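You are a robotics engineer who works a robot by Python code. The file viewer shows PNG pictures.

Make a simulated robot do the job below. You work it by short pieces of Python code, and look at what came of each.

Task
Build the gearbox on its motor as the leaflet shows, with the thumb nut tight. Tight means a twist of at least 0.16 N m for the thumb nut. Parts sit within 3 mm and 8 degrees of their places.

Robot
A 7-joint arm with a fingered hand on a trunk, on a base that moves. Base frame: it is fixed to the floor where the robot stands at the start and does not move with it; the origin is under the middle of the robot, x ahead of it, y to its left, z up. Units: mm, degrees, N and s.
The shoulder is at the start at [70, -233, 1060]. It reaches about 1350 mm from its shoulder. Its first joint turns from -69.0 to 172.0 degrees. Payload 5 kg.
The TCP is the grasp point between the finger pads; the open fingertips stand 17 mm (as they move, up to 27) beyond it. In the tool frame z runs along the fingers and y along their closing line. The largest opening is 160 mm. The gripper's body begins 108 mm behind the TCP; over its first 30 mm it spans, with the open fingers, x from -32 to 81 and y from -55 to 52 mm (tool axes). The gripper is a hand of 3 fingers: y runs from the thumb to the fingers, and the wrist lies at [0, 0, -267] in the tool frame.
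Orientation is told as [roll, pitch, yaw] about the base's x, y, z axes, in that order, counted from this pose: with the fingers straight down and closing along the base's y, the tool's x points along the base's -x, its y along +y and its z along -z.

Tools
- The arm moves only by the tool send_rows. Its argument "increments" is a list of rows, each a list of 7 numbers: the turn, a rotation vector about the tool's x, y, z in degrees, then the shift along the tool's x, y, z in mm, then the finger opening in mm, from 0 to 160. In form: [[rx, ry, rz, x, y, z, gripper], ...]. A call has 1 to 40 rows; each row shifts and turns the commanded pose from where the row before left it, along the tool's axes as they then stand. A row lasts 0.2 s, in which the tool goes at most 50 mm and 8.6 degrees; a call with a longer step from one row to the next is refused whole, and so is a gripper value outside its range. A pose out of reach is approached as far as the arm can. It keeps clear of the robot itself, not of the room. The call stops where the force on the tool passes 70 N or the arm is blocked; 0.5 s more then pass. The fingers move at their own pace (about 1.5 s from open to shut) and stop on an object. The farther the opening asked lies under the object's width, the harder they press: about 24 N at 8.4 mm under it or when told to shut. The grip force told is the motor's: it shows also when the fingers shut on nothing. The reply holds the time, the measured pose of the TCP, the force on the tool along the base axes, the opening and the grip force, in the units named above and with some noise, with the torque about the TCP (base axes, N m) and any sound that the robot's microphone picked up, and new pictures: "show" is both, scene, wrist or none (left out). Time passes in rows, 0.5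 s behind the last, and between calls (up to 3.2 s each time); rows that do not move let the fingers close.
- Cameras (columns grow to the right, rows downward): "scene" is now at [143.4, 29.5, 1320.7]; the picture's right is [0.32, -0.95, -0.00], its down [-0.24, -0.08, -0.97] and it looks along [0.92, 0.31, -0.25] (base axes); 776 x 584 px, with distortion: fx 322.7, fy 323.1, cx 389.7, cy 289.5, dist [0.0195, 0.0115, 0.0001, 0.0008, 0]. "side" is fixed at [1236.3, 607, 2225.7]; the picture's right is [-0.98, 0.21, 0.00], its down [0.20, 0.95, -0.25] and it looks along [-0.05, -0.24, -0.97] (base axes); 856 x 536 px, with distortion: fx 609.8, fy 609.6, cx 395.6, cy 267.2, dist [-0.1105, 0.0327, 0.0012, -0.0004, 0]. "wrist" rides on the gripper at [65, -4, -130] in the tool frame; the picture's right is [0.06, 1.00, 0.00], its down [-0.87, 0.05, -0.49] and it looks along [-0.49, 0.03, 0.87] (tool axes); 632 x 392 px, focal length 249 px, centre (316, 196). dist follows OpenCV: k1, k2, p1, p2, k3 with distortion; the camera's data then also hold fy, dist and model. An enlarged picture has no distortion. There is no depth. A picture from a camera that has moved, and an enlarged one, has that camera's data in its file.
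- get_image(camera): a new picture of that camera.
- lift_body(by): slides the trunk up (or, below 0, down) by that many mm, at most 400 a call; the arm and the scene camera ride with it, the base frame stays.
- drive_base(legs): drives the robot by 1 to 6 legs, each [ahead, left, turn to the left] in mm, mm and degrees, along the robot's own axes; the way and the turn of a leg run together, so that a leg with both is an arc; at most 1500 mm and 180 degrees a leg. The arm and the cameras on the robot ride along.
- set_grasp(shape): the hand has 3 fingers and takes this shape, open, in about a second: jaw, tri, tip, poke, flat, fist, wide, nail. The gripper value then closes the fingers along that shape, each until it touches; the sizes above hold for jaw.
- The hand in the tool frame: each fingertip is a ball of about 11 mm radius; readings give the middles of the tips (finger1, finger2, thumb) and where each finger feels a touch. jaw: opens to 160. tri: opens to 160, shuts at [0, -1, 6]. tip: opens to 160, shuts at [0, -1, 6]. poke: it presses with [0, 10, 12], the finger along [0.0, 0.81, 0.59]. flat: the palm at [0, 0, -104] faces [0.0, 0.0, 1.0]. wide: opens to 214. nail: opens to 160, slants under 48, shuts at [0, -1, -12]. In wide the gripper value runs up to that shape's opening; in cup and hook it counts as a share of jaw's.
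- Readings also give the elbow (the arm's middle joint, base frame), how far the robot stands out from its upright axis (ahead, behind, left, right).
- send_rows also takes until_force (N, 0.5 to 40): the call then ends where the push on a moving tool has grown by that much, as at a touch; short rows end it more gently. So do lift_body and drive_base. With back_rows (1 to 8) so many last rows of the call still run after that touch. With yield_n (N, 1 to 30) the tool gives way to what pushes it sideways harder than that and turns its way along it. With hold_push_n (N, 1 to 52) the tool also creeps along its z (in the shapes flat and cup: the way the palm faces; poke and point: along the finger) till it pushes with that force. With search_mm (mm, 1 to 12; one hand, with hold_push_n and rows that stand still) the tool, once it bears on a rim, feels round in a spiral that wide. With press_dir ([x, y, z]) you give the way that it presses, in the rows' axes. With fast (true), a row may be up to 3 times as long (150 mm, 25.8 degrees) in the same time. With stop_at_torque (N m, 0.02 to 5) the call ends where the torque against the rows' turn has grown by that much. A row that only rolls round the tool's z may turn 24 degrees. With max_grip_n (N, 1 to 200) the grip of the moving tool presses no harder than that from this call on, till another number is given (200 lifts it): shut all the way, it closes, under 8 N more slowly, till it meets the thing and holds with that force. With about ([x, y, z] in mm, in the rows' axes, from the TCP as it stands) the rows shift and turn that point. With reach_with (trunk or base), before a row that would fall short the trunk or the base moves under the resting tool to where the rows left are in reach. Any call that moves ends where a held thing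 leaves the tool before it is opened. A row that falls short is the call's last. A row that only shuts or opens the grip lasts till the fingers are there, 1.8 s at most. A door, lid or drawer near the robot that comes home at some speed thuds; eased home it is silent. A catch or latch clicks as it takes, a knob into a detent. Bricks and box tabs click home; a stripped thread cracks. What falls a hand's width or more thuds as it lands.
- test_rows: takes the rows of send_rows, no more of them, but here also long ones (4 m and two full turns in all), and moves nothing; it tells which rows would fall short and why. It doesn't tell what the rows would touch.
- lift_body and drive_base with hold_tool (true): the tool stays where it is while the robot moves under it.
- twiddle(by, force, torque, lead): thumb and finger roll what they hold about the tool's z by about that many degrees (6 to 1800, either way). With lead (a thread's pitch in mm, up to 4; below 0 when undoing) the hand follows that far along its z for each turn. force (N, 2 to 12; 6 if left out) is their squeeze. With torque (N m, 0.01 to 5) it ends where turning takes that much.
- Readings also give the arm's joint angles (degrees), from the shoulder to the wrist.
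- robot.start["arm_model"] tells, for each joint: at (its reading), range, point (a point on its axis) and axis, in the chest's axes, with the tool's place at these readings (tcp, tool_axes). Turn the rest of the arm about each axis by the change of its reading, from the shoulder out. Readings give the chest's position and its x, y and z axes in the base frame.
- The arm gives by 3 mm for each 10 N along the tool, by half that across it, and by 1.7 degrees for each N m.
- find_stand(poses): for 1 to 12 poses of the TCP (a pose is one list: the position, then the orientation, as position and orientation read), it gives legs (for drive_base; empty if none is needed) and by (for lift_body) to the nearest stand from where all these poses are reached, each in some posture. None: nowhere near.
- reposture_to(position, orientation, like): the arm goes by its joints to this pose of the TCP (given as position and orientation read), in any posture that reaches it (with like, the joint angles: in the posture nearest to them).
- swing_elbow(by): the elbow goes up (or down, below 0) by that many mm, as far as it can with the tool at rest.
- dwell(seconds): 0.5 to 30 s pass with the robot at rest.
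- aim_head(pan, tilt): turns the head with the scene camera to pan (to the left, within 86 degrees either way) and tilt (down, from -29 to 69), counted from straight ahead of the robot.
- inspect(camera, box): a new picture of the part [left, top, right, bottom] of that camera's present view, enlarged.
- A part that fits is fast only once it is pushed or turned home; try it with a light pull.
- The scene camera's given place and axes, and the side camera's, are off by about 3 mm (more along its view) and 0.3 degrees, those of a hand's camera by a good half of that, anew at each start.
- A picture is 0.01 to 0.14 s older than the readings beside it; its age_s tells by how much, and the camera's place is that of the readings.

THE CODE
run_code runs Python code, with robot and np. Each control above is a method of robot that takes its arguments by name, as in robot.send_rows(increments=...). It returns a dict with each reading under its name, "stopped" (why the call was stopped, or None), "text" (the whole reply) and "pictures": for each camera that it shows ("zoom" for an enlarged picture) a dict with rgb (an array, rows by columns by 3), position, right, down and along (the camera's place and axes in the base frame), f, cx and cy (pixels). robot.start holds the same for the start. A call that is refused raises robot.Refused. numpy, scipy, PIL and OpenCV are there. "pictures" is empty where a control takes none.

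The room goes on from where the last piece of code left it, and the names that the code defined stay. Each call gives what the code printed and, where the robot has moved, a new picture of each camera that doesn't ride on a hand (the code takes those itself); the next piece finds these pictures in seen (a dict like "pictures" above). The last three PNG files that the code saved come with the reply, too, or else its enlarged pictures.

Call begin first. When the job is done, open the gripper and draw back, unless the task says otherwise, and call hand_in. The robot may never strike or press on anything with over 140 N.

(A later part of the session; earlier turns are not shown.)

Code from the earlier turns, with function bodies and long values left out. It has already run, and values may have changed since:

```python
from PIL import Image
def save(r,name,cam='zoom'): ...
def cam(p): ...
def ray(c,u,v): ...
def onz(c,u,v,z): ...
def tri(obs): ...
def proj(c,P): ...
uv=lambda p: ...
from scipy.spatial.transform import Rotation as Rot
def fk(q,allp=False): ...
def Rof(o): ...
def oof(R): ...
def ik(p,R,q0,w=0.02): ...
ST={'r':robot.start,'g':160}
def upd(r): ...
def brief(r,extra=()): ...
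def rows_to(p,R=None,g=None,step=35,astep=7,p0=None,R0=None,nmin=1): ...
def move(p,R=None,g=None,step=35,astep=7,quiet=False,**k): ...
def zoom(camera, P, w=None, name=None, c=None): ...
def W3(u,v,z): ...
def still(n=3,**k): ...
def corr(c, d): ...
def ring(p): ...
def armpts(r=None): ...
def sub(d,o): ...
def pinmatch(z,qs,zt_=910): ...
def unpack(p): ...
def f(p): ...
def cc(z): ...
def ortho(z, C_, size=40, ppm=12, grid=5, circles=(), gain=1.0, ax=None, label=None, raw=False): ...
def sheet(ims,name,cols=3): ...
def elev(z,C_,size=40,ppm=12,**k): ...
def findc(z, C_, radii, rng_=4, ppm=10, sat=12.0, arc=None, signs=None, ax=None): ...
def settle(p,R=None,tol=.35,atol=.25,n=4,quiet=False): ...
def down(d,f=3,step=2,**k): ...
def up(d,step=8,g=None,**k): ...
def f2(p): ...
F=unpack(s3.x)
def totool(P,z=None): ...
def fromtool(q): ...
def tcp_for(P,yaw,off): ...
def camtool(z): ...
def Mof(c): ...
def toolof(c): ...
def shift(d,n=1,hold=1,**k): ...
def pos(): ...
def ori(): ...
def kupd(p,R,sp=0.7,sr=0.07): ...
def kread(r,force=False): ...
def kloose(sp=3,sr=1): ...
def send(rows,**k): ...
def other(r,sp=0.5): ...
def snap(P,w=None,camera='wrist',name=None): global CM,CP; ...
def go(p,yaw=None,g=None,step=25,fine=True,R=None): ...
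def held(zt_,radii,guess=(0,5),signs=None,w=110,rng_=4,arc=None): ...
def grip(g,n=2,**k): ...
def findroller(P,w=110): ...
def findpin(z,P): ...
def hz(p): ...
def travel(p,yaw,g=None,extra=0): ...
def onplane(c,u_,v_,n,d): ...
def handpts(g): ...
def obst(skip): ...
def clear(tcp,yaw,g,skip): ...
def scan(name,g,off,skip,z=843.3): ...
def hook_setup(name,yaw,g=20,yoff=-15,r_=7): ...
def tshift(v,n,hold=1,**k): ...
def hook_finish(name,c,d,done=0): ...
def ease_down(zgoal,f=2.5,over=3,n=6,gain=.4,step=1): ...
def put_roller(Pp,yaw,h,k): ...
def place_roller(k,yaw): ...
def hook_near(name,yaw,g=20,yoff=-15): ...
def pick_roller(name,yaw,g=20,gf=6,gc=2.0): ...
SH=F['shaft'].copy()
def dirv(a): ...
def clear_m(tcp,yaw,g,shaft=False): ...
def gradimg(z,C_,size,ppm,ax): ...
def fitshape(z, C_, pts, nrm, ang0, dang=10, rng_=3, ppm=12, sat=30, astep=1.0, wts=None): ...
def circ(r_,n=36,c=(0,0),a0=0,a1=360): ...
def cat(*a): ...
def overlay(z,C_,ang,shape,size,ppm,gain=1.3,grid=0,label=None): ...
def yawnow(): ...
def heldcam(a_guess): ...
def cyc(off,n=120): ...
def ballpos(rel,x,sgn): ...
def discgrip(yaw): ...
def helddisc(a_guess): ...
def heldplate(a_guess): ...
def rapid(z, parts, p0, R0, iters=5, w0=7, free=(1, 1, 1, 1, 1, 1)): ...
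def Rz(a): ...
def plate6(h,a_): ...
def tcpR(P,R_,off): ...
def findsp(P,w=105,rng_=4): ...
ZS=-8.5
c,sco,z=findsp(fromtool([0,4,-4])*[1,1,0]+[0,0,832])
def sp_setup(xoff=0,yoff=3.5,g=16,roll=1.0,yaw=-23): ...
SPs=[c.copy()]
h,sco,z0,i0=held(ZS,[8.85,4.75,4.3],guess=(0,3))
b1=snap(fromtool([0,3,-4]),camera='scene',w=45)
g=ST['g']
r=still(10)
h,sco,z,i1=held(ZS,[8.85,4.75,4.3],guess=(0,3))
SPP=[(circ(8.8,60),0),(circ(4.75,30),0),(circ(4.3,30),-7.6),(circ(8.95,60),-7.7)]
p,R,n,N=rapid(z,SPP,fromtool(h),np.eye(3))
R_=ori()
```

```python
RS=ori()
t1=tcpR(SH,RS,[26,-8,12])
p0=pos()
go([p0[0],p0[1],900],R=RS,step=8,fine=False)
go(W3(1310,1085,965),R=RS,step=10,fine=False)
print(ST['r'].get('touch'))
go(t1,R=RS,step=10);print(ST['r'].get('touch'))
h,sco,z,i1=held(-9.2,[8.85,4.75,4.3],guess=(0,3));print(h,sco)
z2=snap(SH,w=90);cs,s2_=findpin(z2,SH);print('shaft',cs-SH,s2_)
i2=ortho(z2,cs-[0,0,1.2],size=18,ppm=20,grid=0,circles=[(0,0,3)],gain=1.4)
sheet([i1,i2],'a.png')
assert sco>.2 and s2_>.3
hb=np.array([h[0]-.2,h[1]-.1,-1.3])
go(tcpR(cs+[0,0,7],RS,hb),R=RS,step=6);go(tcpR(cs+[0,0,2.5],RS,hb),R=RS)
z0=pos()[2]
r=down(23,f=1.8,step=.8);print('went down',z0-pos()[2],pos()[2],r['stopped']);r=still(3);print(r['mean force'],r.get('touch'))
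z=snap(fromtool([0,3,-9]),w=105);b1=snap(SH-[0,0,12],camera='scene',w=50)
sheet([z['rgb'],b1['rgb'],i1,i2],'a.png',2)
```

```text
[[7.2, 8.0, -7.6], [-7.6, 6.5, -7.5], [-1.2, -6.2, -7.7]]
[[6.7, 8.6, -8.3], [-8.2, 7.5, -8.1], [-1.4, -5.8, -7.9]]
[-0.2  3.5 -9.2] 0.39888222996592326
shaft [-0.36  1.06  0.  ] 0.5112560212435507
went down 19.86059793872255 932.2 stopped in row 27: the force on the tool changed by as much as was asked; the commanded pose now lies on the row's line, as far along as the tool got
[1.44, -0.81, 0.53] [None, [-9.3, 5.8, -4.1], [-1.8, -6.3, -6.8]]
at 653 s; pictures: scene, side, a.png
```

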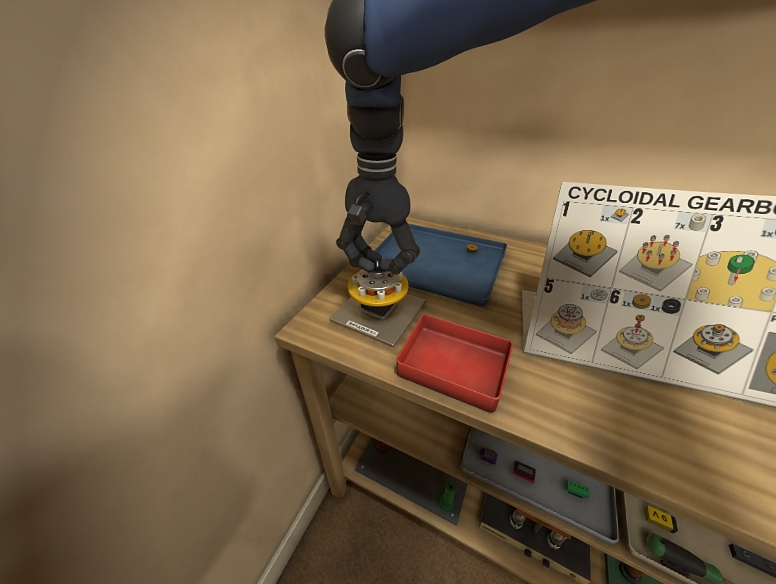

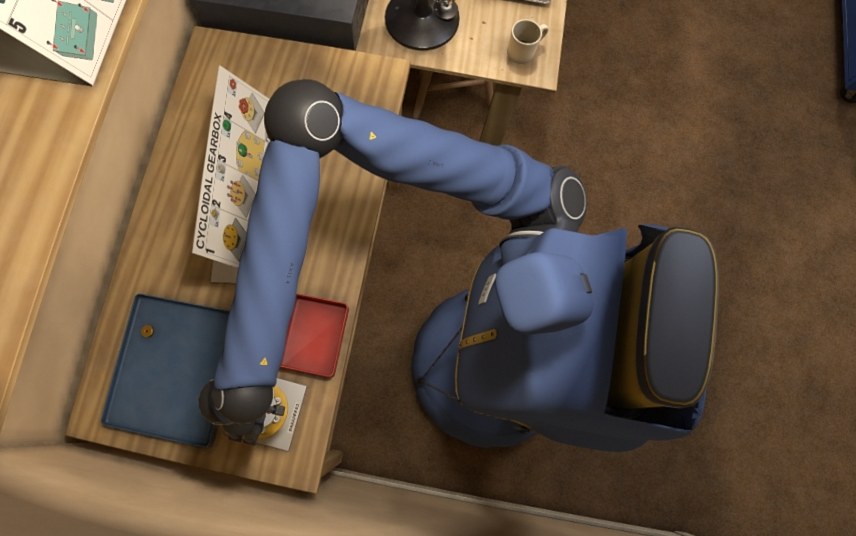

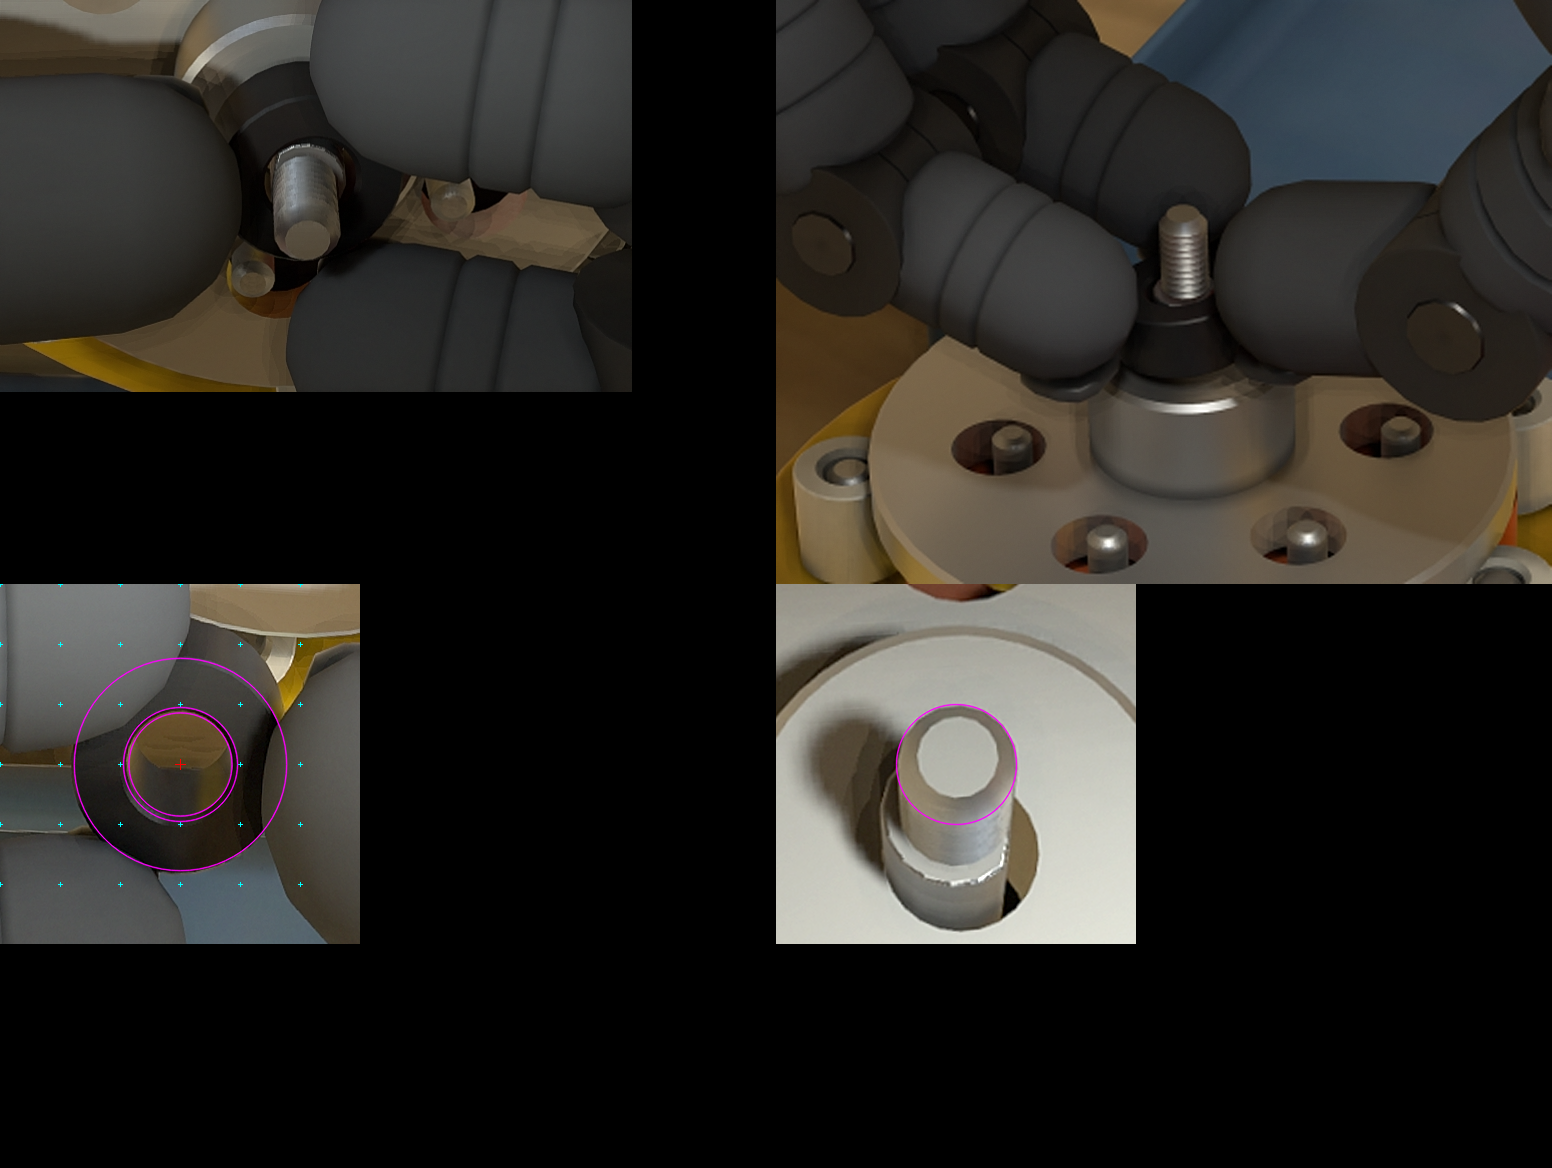

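```python
r=grip(24,3);brief(r,['touch'])
up(36,step=4)
go(W3(1300,1040,975),-23,g=34,fine=False)
b=snap(SH-[0,0,20],camera='scene',w=50)
NT=F['nut'].copy()
travel(tcp_for(NT,-23,[25,-3,25]),-23,g=40)
print(ST['r']['joint angles'])
za=snap(NT,w=105);b2=snap(NT-[0,0,5],camera='scene',w=40)
go(tcp_for(NT,-23,[-10,-3,25]),-23);zb=snap(NT,w=105)
for zz_ in (835,836,837,838,839):
    q=NT*[1,1,0]+[0,0,zz_];ca,sa=findc(za,q,[13.1,3.4],rng_=3);cb,sb=findc(zb,q,[13.1,3.4],rng_=3);print(zz_,ca-q,cb-q,round(sa,2),round(sb,2))
sheet([b['rgb'],elev(b2,NT,size=40,ppm=14,gain=1.5,grid=2),ortho(za,NT*[1,1,0]+[0,0,837],size=40,ppm=14,gain=1.5,grid=2),ortho(zb,NT*[1,1,0]+[0,0,837],size=40,ppm=14,gain=1.5,grid=2)],'a.png',2)
```

```text
time_s=654.2 | position=[1514.9, 523.6, 932.1] | orientation=[1.1, -0.1, -23.0] | contact_force=[0.7, 0.4, -0.4] | torque=[0.01, 0.0, 0.0] | opening=22.2 | gripper_force=0.1 | stopped=None | touch=None
[117.6, -11.0, -130.1, 56.4, -65.8, 46.7, 67.3]
835 [-0.05  0.13  0.  ] [1.13 0.61 0.  ] 0.48 0.32
836 [-0.24  0.21  0.  ] [0.76 0.76 0.  ] 0.48 0.33
837 [-0.42  0.29  0.  ] [0.44 0.79 0.  ] 0.48 0.34
838 [-0.6   0.37  0.  ] [-0.02  0.98  0.  ] 0.46 0.37
839 [-0.74  0.31  0.  ] [-0.48  1.18  0.  ] 0.47 0.41
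at 664 s; pictures: scene, side, a.png
```

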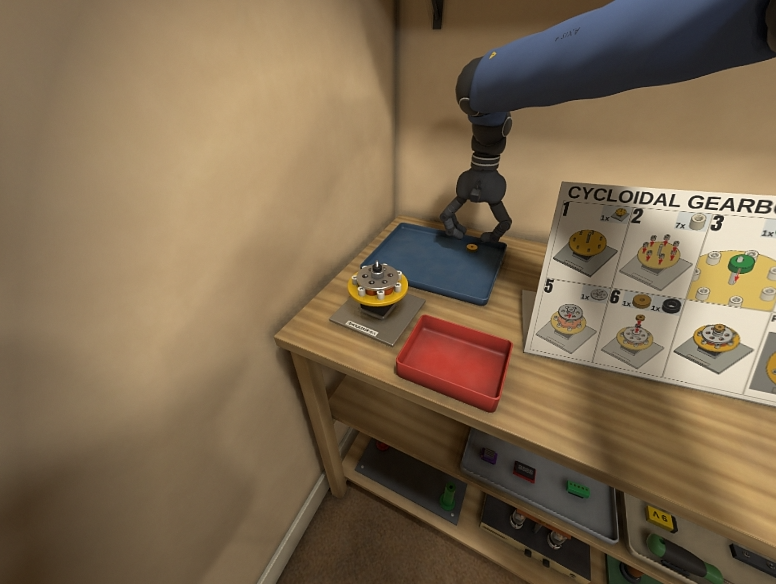

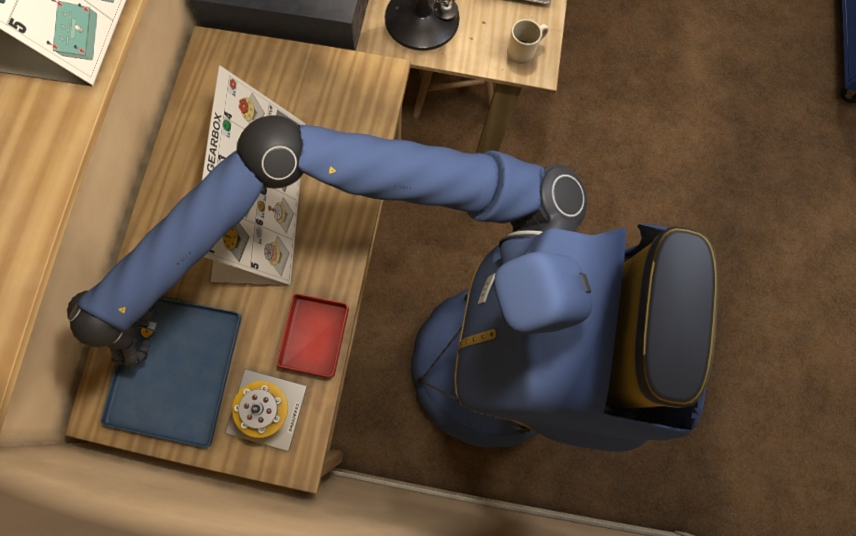

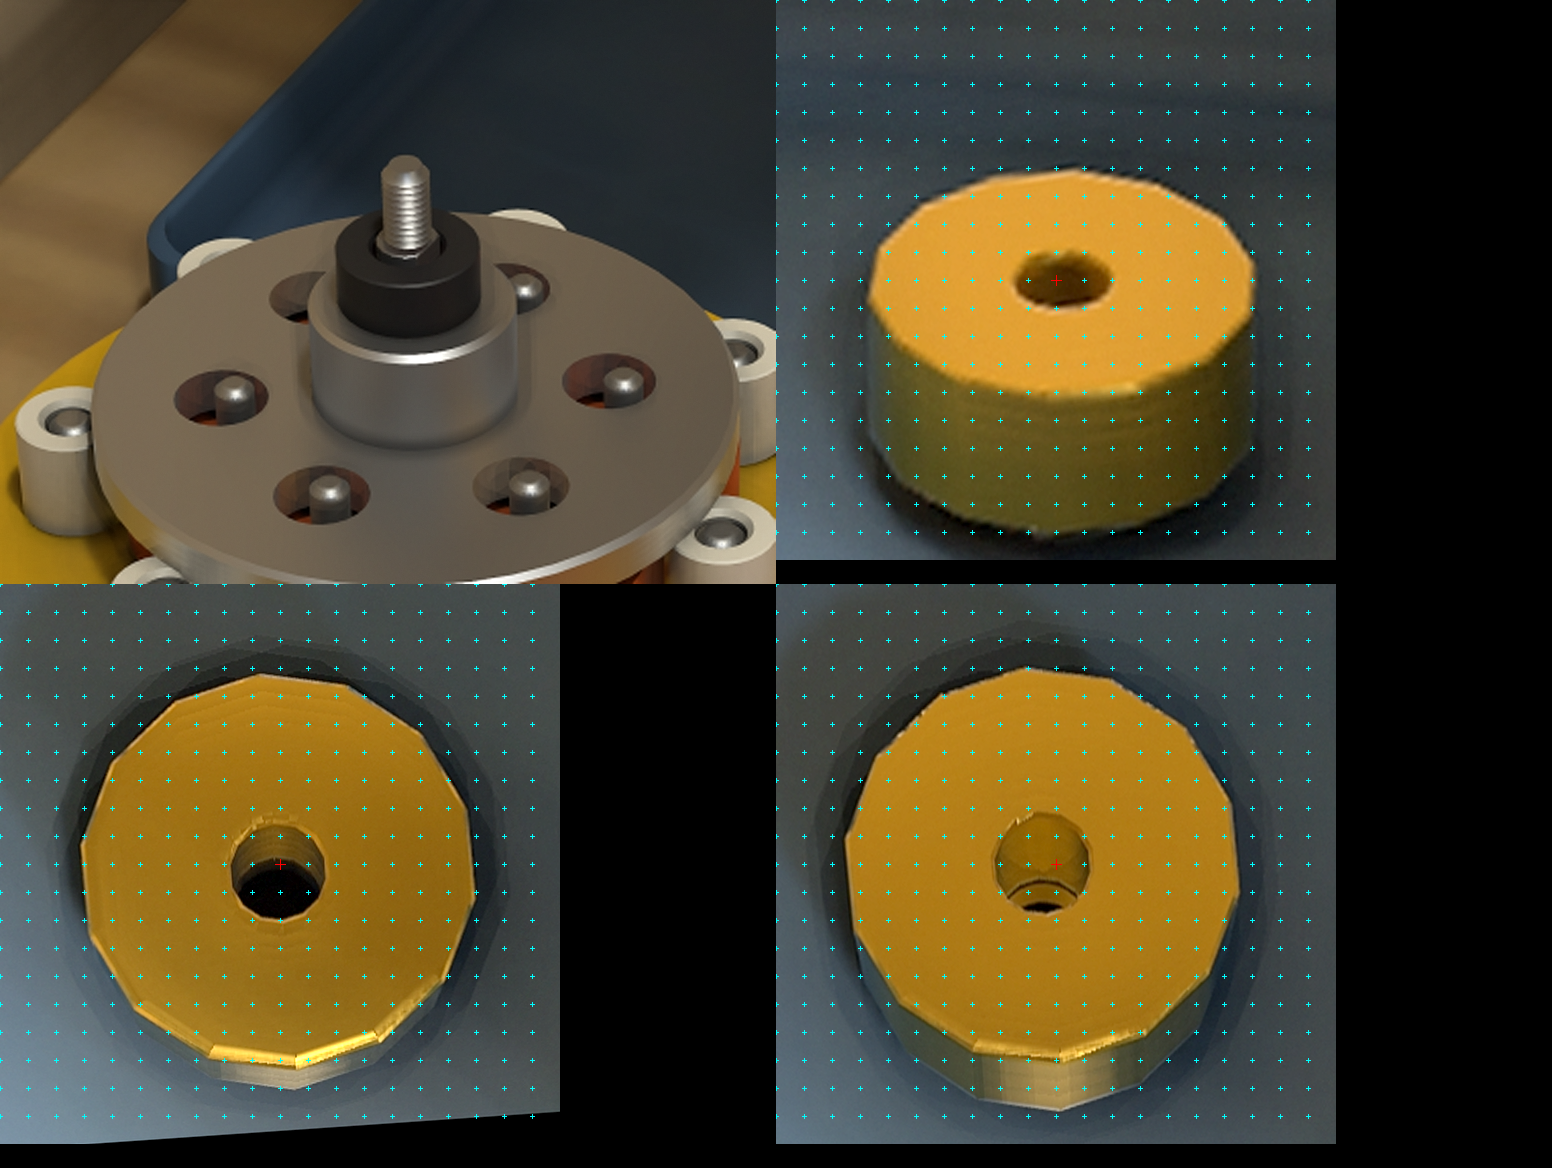

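```python
NP=NT*[1,1,0]+[0.1,0.5,836.5]
t=tcp_for(NP,-23,[0,1.5,0]);t[2]=848;go(t,-23,g=33);t[2]=828;r=send(rows_to(t,Rof([0,0,-23]),step=3),until_force=2);assert not r['stopped'],r['text']
r=down(9,f=2.5,step=.8);print('floor at',pos()[2],r.get('touch'));assert pos()[2]<825.5
r=send([[0,0,0,0,0,0,12]]*6,hold_push_n=3,max_grip_n=8);r=still(3);brief(r,['touch','fingertips','mean force'])
for i in range(2):
    r=up(4,step=1.5);r=still(3);print(r['opening'],r['gripper_force'],r['mean force'],r.get('touch'))
def poly(R_,n=14,m=5):
    a=np.arange(n)*2*np.pi/n;Vx=R_*np.c_[np.cos(a),np.sin(a)];P=[];N=[]
    for i in range(n):
        for s_ in np.linspace(.15,.85,m): P.append(Vx[i]*(1-s_)+Vx[(i+1)%n]*s_);N.append([np.cos(a[i]+np.pi/n),np.sin(a[i]+np.pi/n)])
    return np.array(P),np.array(N)
ZN=-12.3
h,sco,z,i1=held(ZN,[13.3,3.35],guess=(0,1));print(h,sco)
b1=snap(fromtool([0,3,-4]),camera='scene',w=45)
R_=ori();sheet([ortho(z,fromtool(h),size=40,ppm=16,grid=2,ax=(-R_[:,1],-R_[:,0]),gain=1.5),b1['rgb']],'a.png',2)
```

```text
floor at 822.3 [[15.4, 19.3, -0.5], [-14.7, 19.9, -1.1], None]
time_s=672.8 | position=[1762.1, 293.1, 821.7] | orientation=[-0.1, 0.0, -22.9] | contact_force=[0.6, 0.4, 3.2] | torque=[0.02, 0.01, 0.0] | opening=18.3 | gripper_force=8.2 | stopped=None | touch=[[10.6, 13.1, -9.3], [-11.2, 12.0, -11.0], [-0.6, -15.4, -12.2]] | fingertips=[[15.4, 18.3, -12.8], [-15.9, 17.7, -13.7], [-0.1, -21.8, -13.5]] | mean force=[0.43, -0.17, 3.36]
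18.5 7.1 [-0.03, -0.01, -0.51] [[8.8, 12.8, -12.1], [-10.1, 11.3, -12.0], [-1.1, -12.8, -14.0]]
18.5 7.5 [0.0, 0.03, -0.88] [[8.6, 11.5, -11.8], [-10.7, 10.7, -12.0], [-0.7, -13.3, -13.8]]
[ -2.4   1.7 -12.3] 0.3060998747308169
at 676 s; pictures: scene, side, a.png
```

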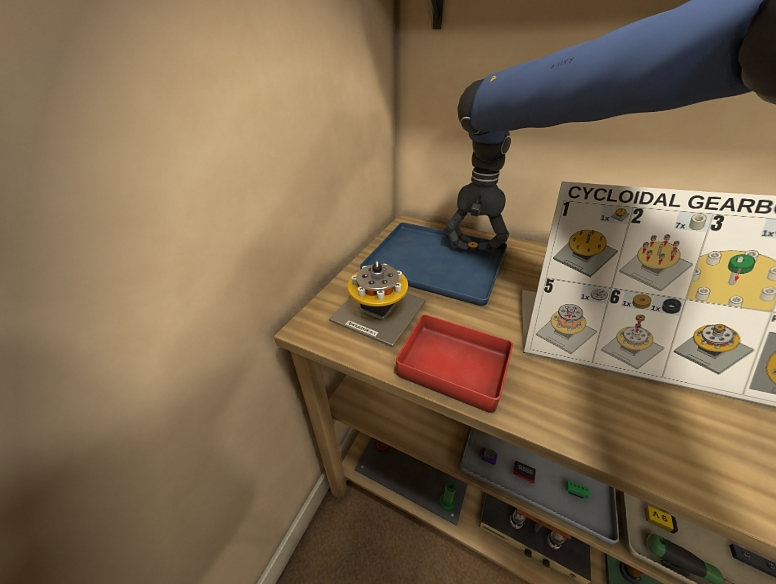

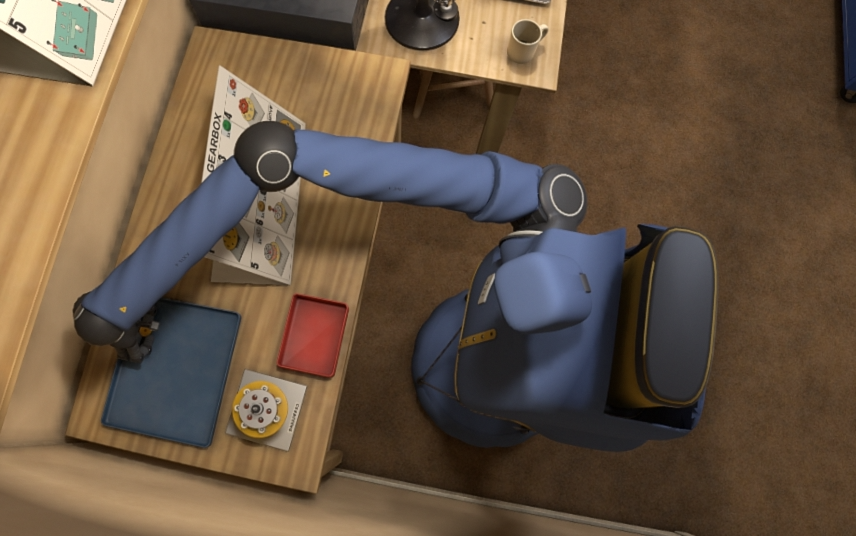

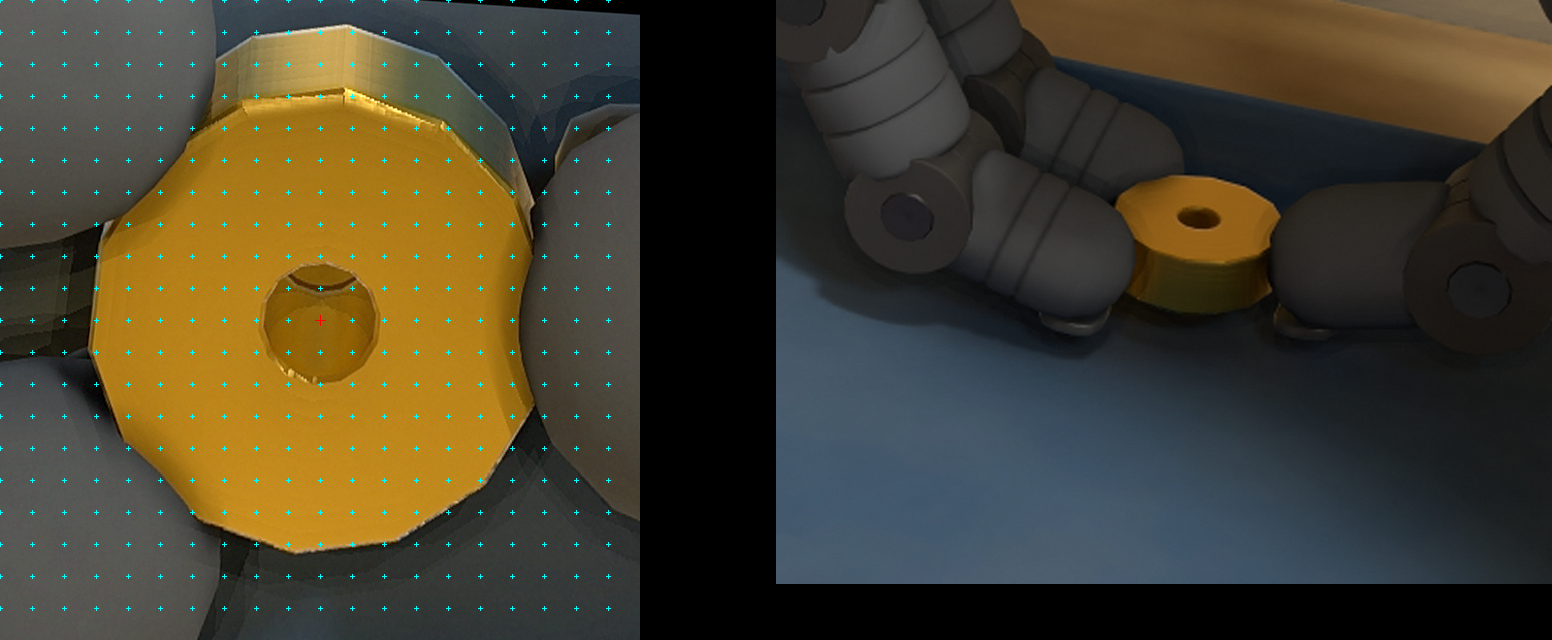

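```python
def nutparts(H,Rn=14.): return [(poly(Rn),-.5),(poly(Rn),-H+.5),(circ(3.4,20),-.1)]
def fitnut(z,C_,H,Rn=14.):
    c_,a_,sco=fitshape(z,C_-[0,0,.5],*poly(Rn),0,dang=13,astep=1.5,rng_=3,ppm=10)
    return rapid(z,nutparts(H,Rn),c_+[0,0,.5],Rz(a_),w0=6)
for H in (10,11,12,13):
    for zz in (za,zb):
        p,R,n,N=fitnut(zz,NP,H);print(H,p,np.degrees(R[:2,2]),n,N)
for H in (11,12):
    p,R,n,N=fitnut(z,fromtool([-.8,1.7,-15]),H);print('held',H,totool(p),np.degrees(R[:2,2]),n,N)
```

```text
10 [1761.74  295.09  840.35] [ 0.41 -0.34] 90 160
10 [1761.88  295.92  840.37] [ 0.58 -0.16] 92 160
11 [1761.82  295.08  839.92] [-0.31  0.49] 86 160
11 [1762.31  295.75  839.34] [-0.64  0.35] 79 160
12 [1761.86  295.08  839.67] [-0.89  1.36] 83 160
12 [1763.09  295.38  837.34] [-2.19  2.2 ] 58 160
13 [1761.9   295.08  839.39] [-1.4  1.9] 84 160
13 [1761.97  295.88  840.15] [ 0.19 -0.14] 71 160
held 11 [ -0.21   1.48 -16.99] [-0.24 -0.53] 60 160
held 12 [ -1.06   1.57 -15.36] [-1.55  0.79] 50 160
at 676 s; pictures: none, as the robot has not moved
```

```python
p,R,n,N=fitnut(z,fromtool([-.3,1.5,-16.5]),10);print('held',totool(p),np.degrees(R[:2,2]),n,N)
go([*pos()[:2],885],step=10,fine=False)
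yaw=-23
go(W3(1400,1000,905),yaw,step=18,fine=False);go(W3(1310,1050,970),yaw,step=18,fine=False)
go(tcp_for(SH,yaw,[30,-8,0])*[1,1,0]+[0,0,970],yaw,step=15,fine=False)
go(tcp_for(SH,yaw,[30,-8,12]),yaw)
z=snap(fromtool([0,1.5,-15]),w=110)
p,R,n,N=fitnut(z,fromtool([-.3,1.5,-16.5]),10);print('held',totool(p),np.degrees(R[:2,2]),n,N)
z2=snap(SH,w=90);cs,s2_=findpin(z2,SH);print('shaft',cs-SH,s2_)
i2=ortho(z2,cs-[0,0,1.2],size=18,ppm=20,grid=0,circles=[(0,0,3)],gain=1.4)
b1=snap(fromtool([0,0,-4]),camera='scene',w=55)
sheet([z['rgb'],b1['rgb'],i2],'a.png',2)
```

```text
held [  0.73   1.37 -18.58] [ 0.35 -2.29] 59 160
held [ -0.12   1.32 -16.35] [0.23 0.02] 45 160
shaft [-0.75 -0.49  0.  ] 0.5357202382401653
at 685 s; pictures: scene, side, a.png
```

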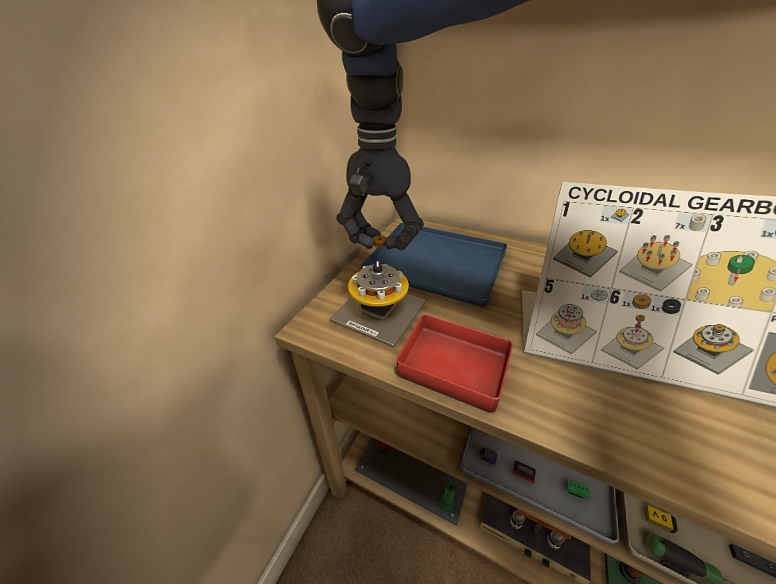

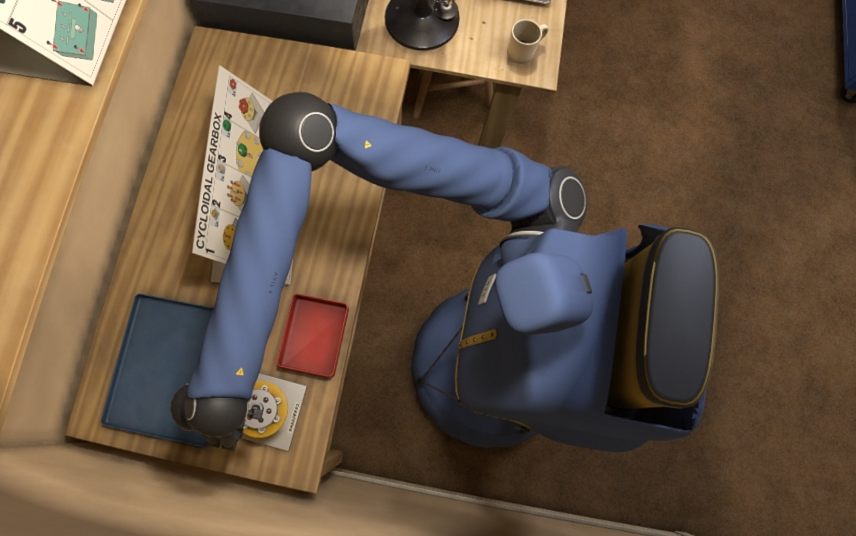

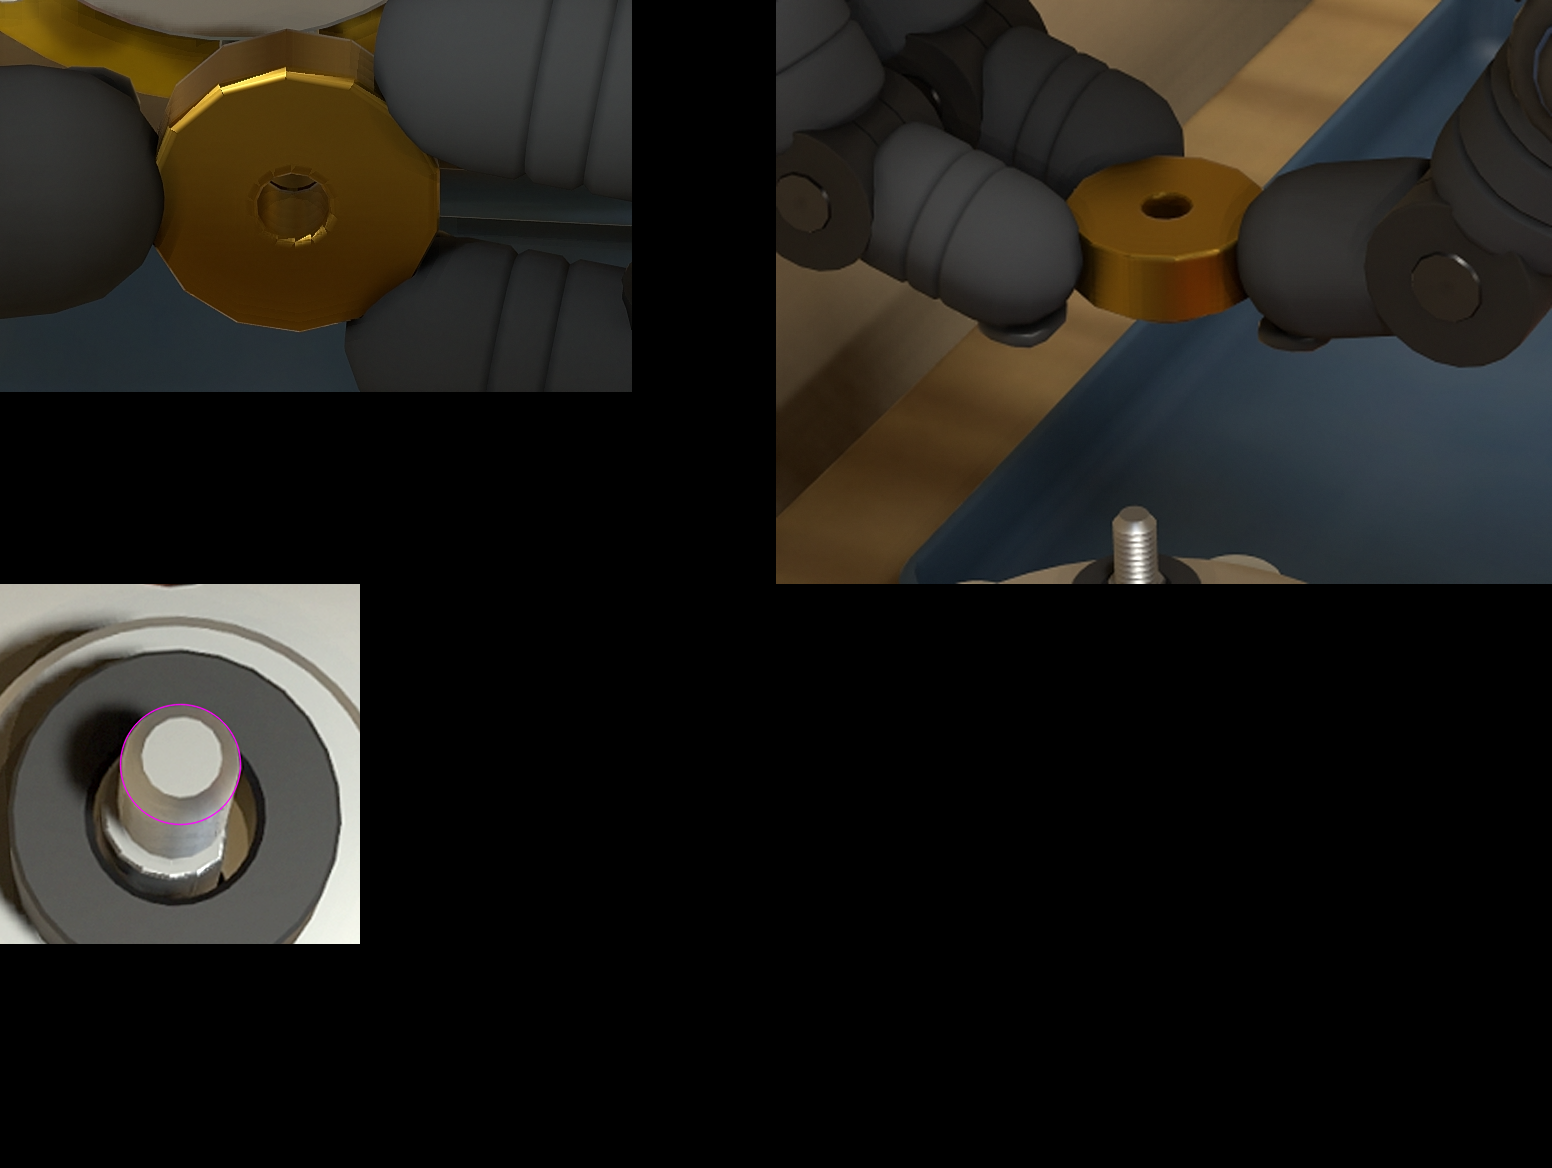

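```python
hb=np.array([-0.2,1.4,-1.5])
go(tcp_for(cs+[0,0,8],yaw,hb),yaw,step=10);go(tcp_for(cs+[0,0,3],yaw,hb),yaw)
z0=pos()[2]
r=down(16,f=2.2,step=.6);print('went down',z0-pos()[2],pos()[2],r['stopped'],r['text'].split('\n')[-2:]);r=still(3);print(r['mean force'],r['torque'],r.get('touch'))
z=snap(fromtool([0,1.5,-15]),w=110)
p,R,n,N=fitnut(z,fromtool([-.3,1.5,-16.5]),10);print('held',totool(p),p-SH,np.degrees(R[:2,2]),n,N)
b1=snap(SH,camera='scene',w=55)
sheet([z['rgb'],b1['rgb']],'a.png',2)
```

```text
went down 5.6267906630017706 947.0 stopped in row 14: the force on the tool changed by as much as was asked; the commanded pose now lies on the row's line, as far along as the tool got ['head pan, tilt: [26.1, 38.0]', "stopped in row 14: the force on the tool changed by as much as was asked; the commanded pose now lies on the row's line, as far along as the tool got"]
[0.74, 0.32, 0.56] [0.0, -0.02, 0.04] [[9.5, 10.5, -12.4], [-9.4, 10.3, -11.9], [-1.0, -12.7, -13.4]]
held [  0.17   1.28 -17.25] [-1.38  0.06 13.27] [-1.19  0.16] 52 160
at 691 s; pictures: scene, side, a.png
```

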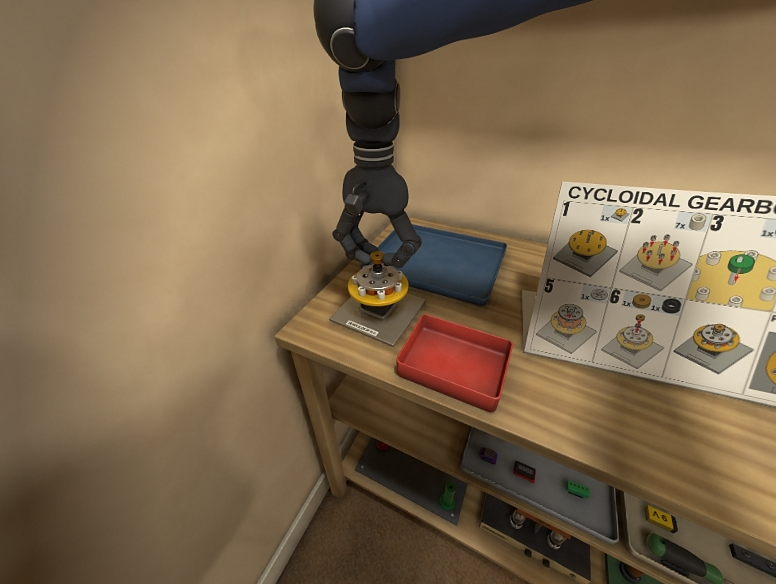

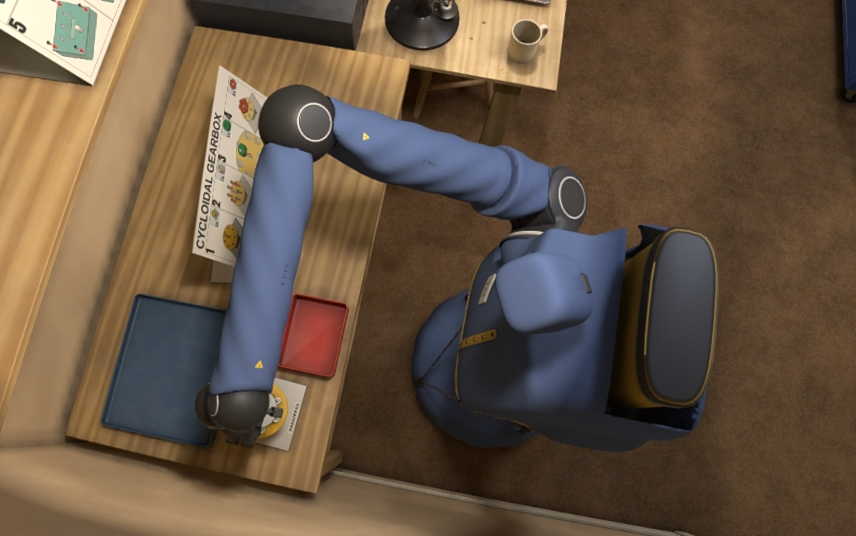

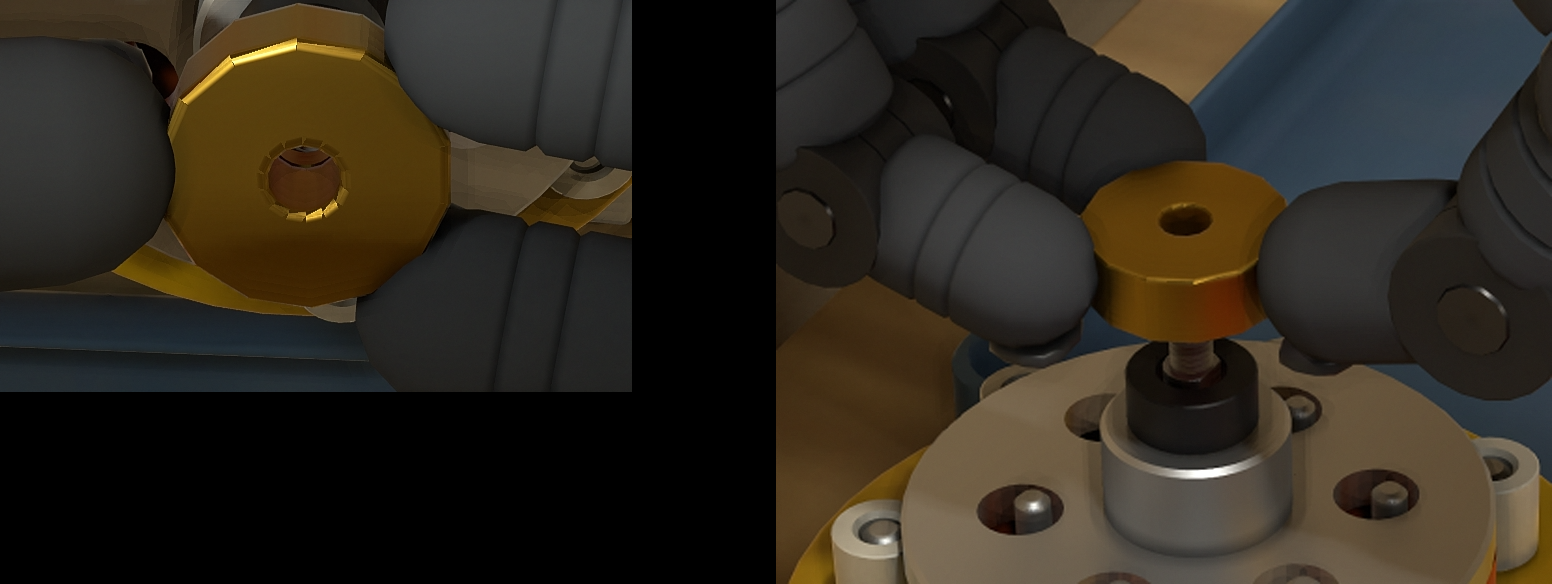

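```python
shift([.25,.1,0])
g=ST['g'];AB=[-0.2,1.4,0]
r=send([[0,0,0,0,0,0,g]]*3+[[0,0,5,0,0,0,g]]*12+[[0,0,0,0,0,0,g]]*2,hold_push_n=3,about=AB,stop_at_torque=0.12);print(r['text'])
r=still(3);print(r['mean force'],r['torque'])
for i in range(3):
    r=up(1,step=1);r=still(3);print(pos()[2],r['mean force'],r['torque'])
z=snap(fromtool([0,1.5,-15]),w=110)
p,R,n,N=fitnut(z,fromtool([-.3,1.5,-16.5]),10);print('held',totool(p),p-SH,np.degrees(R[:2,2]),n,N)
b1=snap(SH,camera='scene',w=55)
sheet([z['rgb'],b1['rgb']],'a.png',2)
```

```text
time_s: 695.6
position: [1514.7, 525.6, 940.4]
orientation: [-0.1, 0.0, -83.5]
contact_force: [1.7, -0.7, 2.8]
mean force: [1.79, 0.61, 3.12]
torque: [-0.03, 0.07, 0.02]
opening: 17.4
gripper_force: 7.9
shape: nail
fingertips: [[15.4, 17.2, -11.8], [-16.0, 18.2, -11.5], [-0.7, -22.1, -13.7]]
touch: [[9.4, 12.1, -12.3], [-9.6, 11.0, -11.9], [-1.2, -12.8, -13.9]]
joint angles: [121.0, -5.0, -94.6, 96.2, -78.9, 29.7, 162.7]
elbow: [1315.6, 140.1, 1341.3]
joints allow a turn about the tool's z of: [10.0, -270.0]
trunk travel left (down, up): [-450.0, 490.0]
robot x, y, heading: [873.9, 494.2, -23.6]
stands out: [663.0, 280.0, 365.0, 309.0]
chest position: [874.9, 492.1, 1058.8]
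chest axes: [[0.9176, -0.3974, -0.0043], [0.3974, 0.9176, 0.0005], [0.0037, -0.0022, 1.0]]
head pan, tilt: [26.1, 38.0]
[1.82, 0.27, 2.76] [-0.03, 0.01, 0.05]
941.2158318672953 [1.98, -0.11, 0.88] [0.02, 0.0, 0.01]
941.8057184385307 [1.8, -0.59, -0.91] [0.0, 0.04, 0.0]
942.8057184385307 [1.25, -0.42, -2.2] [0.01, 0.05, 0.06]
held [  0.16   1.4  -16.9 ] [-0.52  0.63  8.48] [-0.53 -0.24] 55 160
at 700 s; pictures: scene, side, a.png
```

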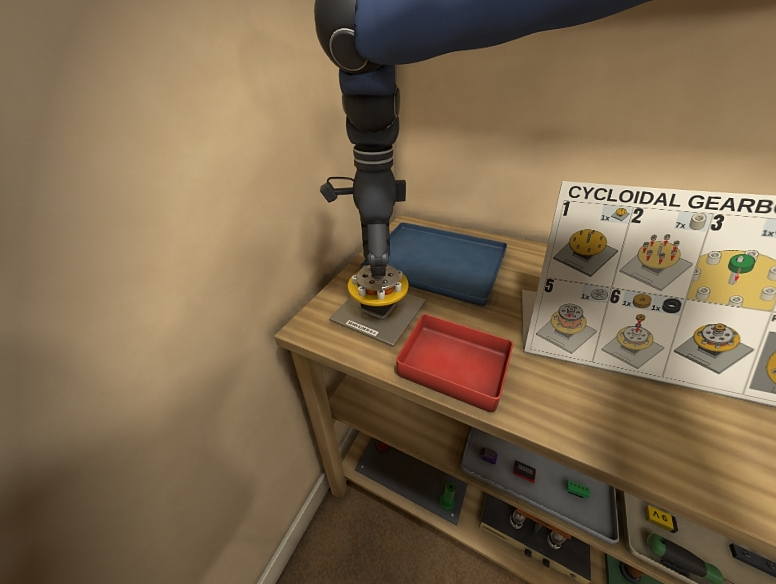

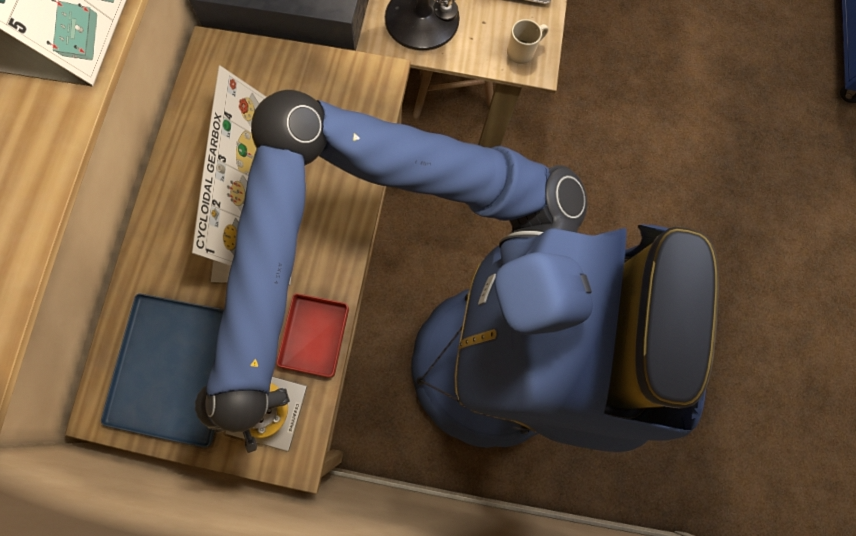

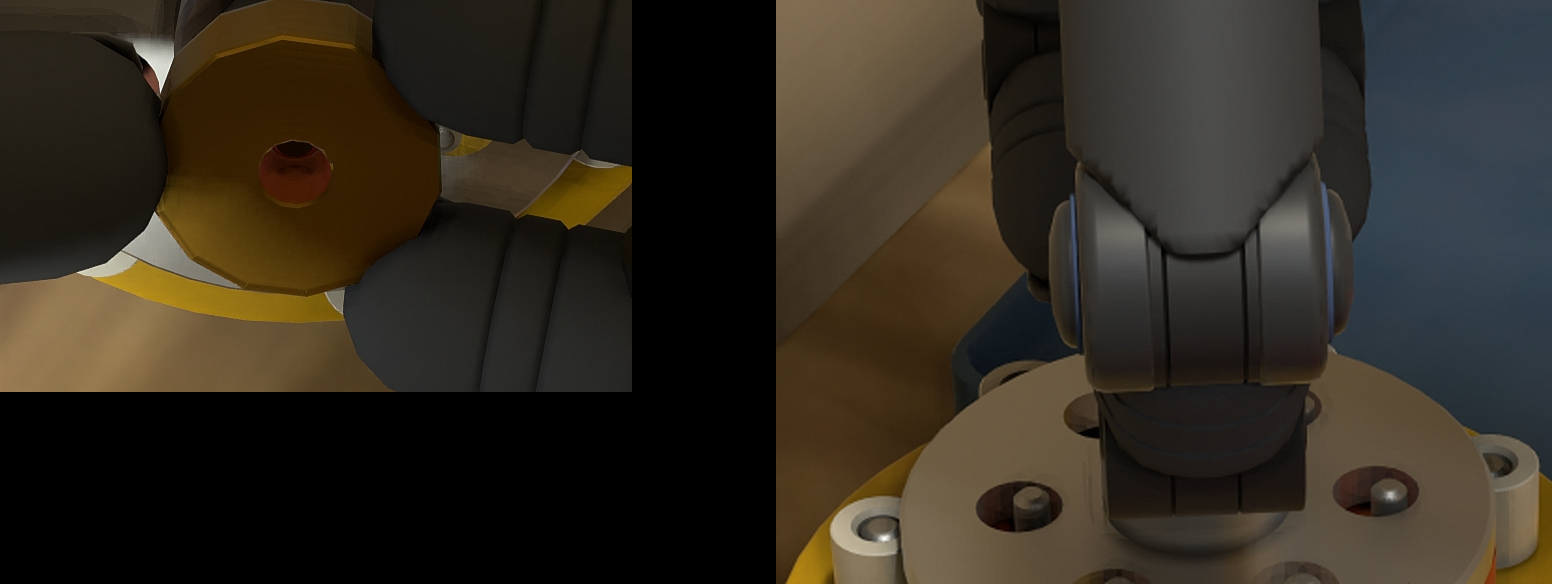

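```python
shift([.5,-.1,-1.2])
def nutpose(zg=None):
    z=snap(fromtool([0,1.5,-15]),w=110)
    p,R,n,N=fitnut(z,fromtool([-.3,1.5,-16.7]),10);a=np.degrees(np.arctan2(R[1,0],R[0,0]))
    print('  nut: tool',totool(p),'rel. shaft tip',p-SH,'tilt',np.degrees(R[:2,2]),'angle',round(a%(360/14),1),n);return p,z
def turn(deg,step,g=None,**k):
    g=ST['g'] if g is None else g;n=int(np.ceil(abs(deg)/step))
    return send([[0,0,deg/n,0,0,0,g]]*n+[[0,0,0,0,0,0,g]],about=AB,**k)
def stroke(deg=225,gf=8,tq=0.1,step=7.5):
    grip(33,2)
    r=turn(-(145-yawnow()),12);assert not r['stopped'],r['text']
    go(pos(),145);still(1)
    p,z=nutpose();e=p-fromtool([-.2,1.4,-16.7]);e[2]=0
    if np.linalg.norm(e)<2.5: shift(e)
    r=grip(12,1,max_grip_n=gf);r=still(4);Fm=np.array(r['mean force']);print('  gripped',r['opening'],r['gripper_force'],Fm)
    if np.linalg.norm(Fm[:2])>1: shift(np.r_[Fm[:2]*.25,0])
    y0=yawnow()
    r=turn(deg,step,hold_push_n=1.5,stop_at_torque=tq);print('  turned',round(y0-yawnow(),1),'z',pos()[2].round(1),'F',r['contact_force'],'T',r['torque'],r['stopped'])
    return r
r=stroke();p,z=nutpose()
Image.fromarray(z['rgb']).save('a.png')
```

```text
nut: tool [ -0.73   1.72 -16.88] rel. shaft tip [-0.54  0.24  7.61] tilt [0.29 0.58] angle 2.8 86
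  gripped 16.6 7.8 [-0.22 -0.82  0.1 ]
  turned 224.8 z 940.6 F [1.3, 0.1, 1.6] T [0.02, -0.01, 0.0] None
  nut: tool [  0.11   1.54 -17.37] rel. shaft tip [-0.42  0.22  7.16] tilt [-1.23 -0.16] angle 12.7 62
at 718 s; pictures: scene, side, a.png
```

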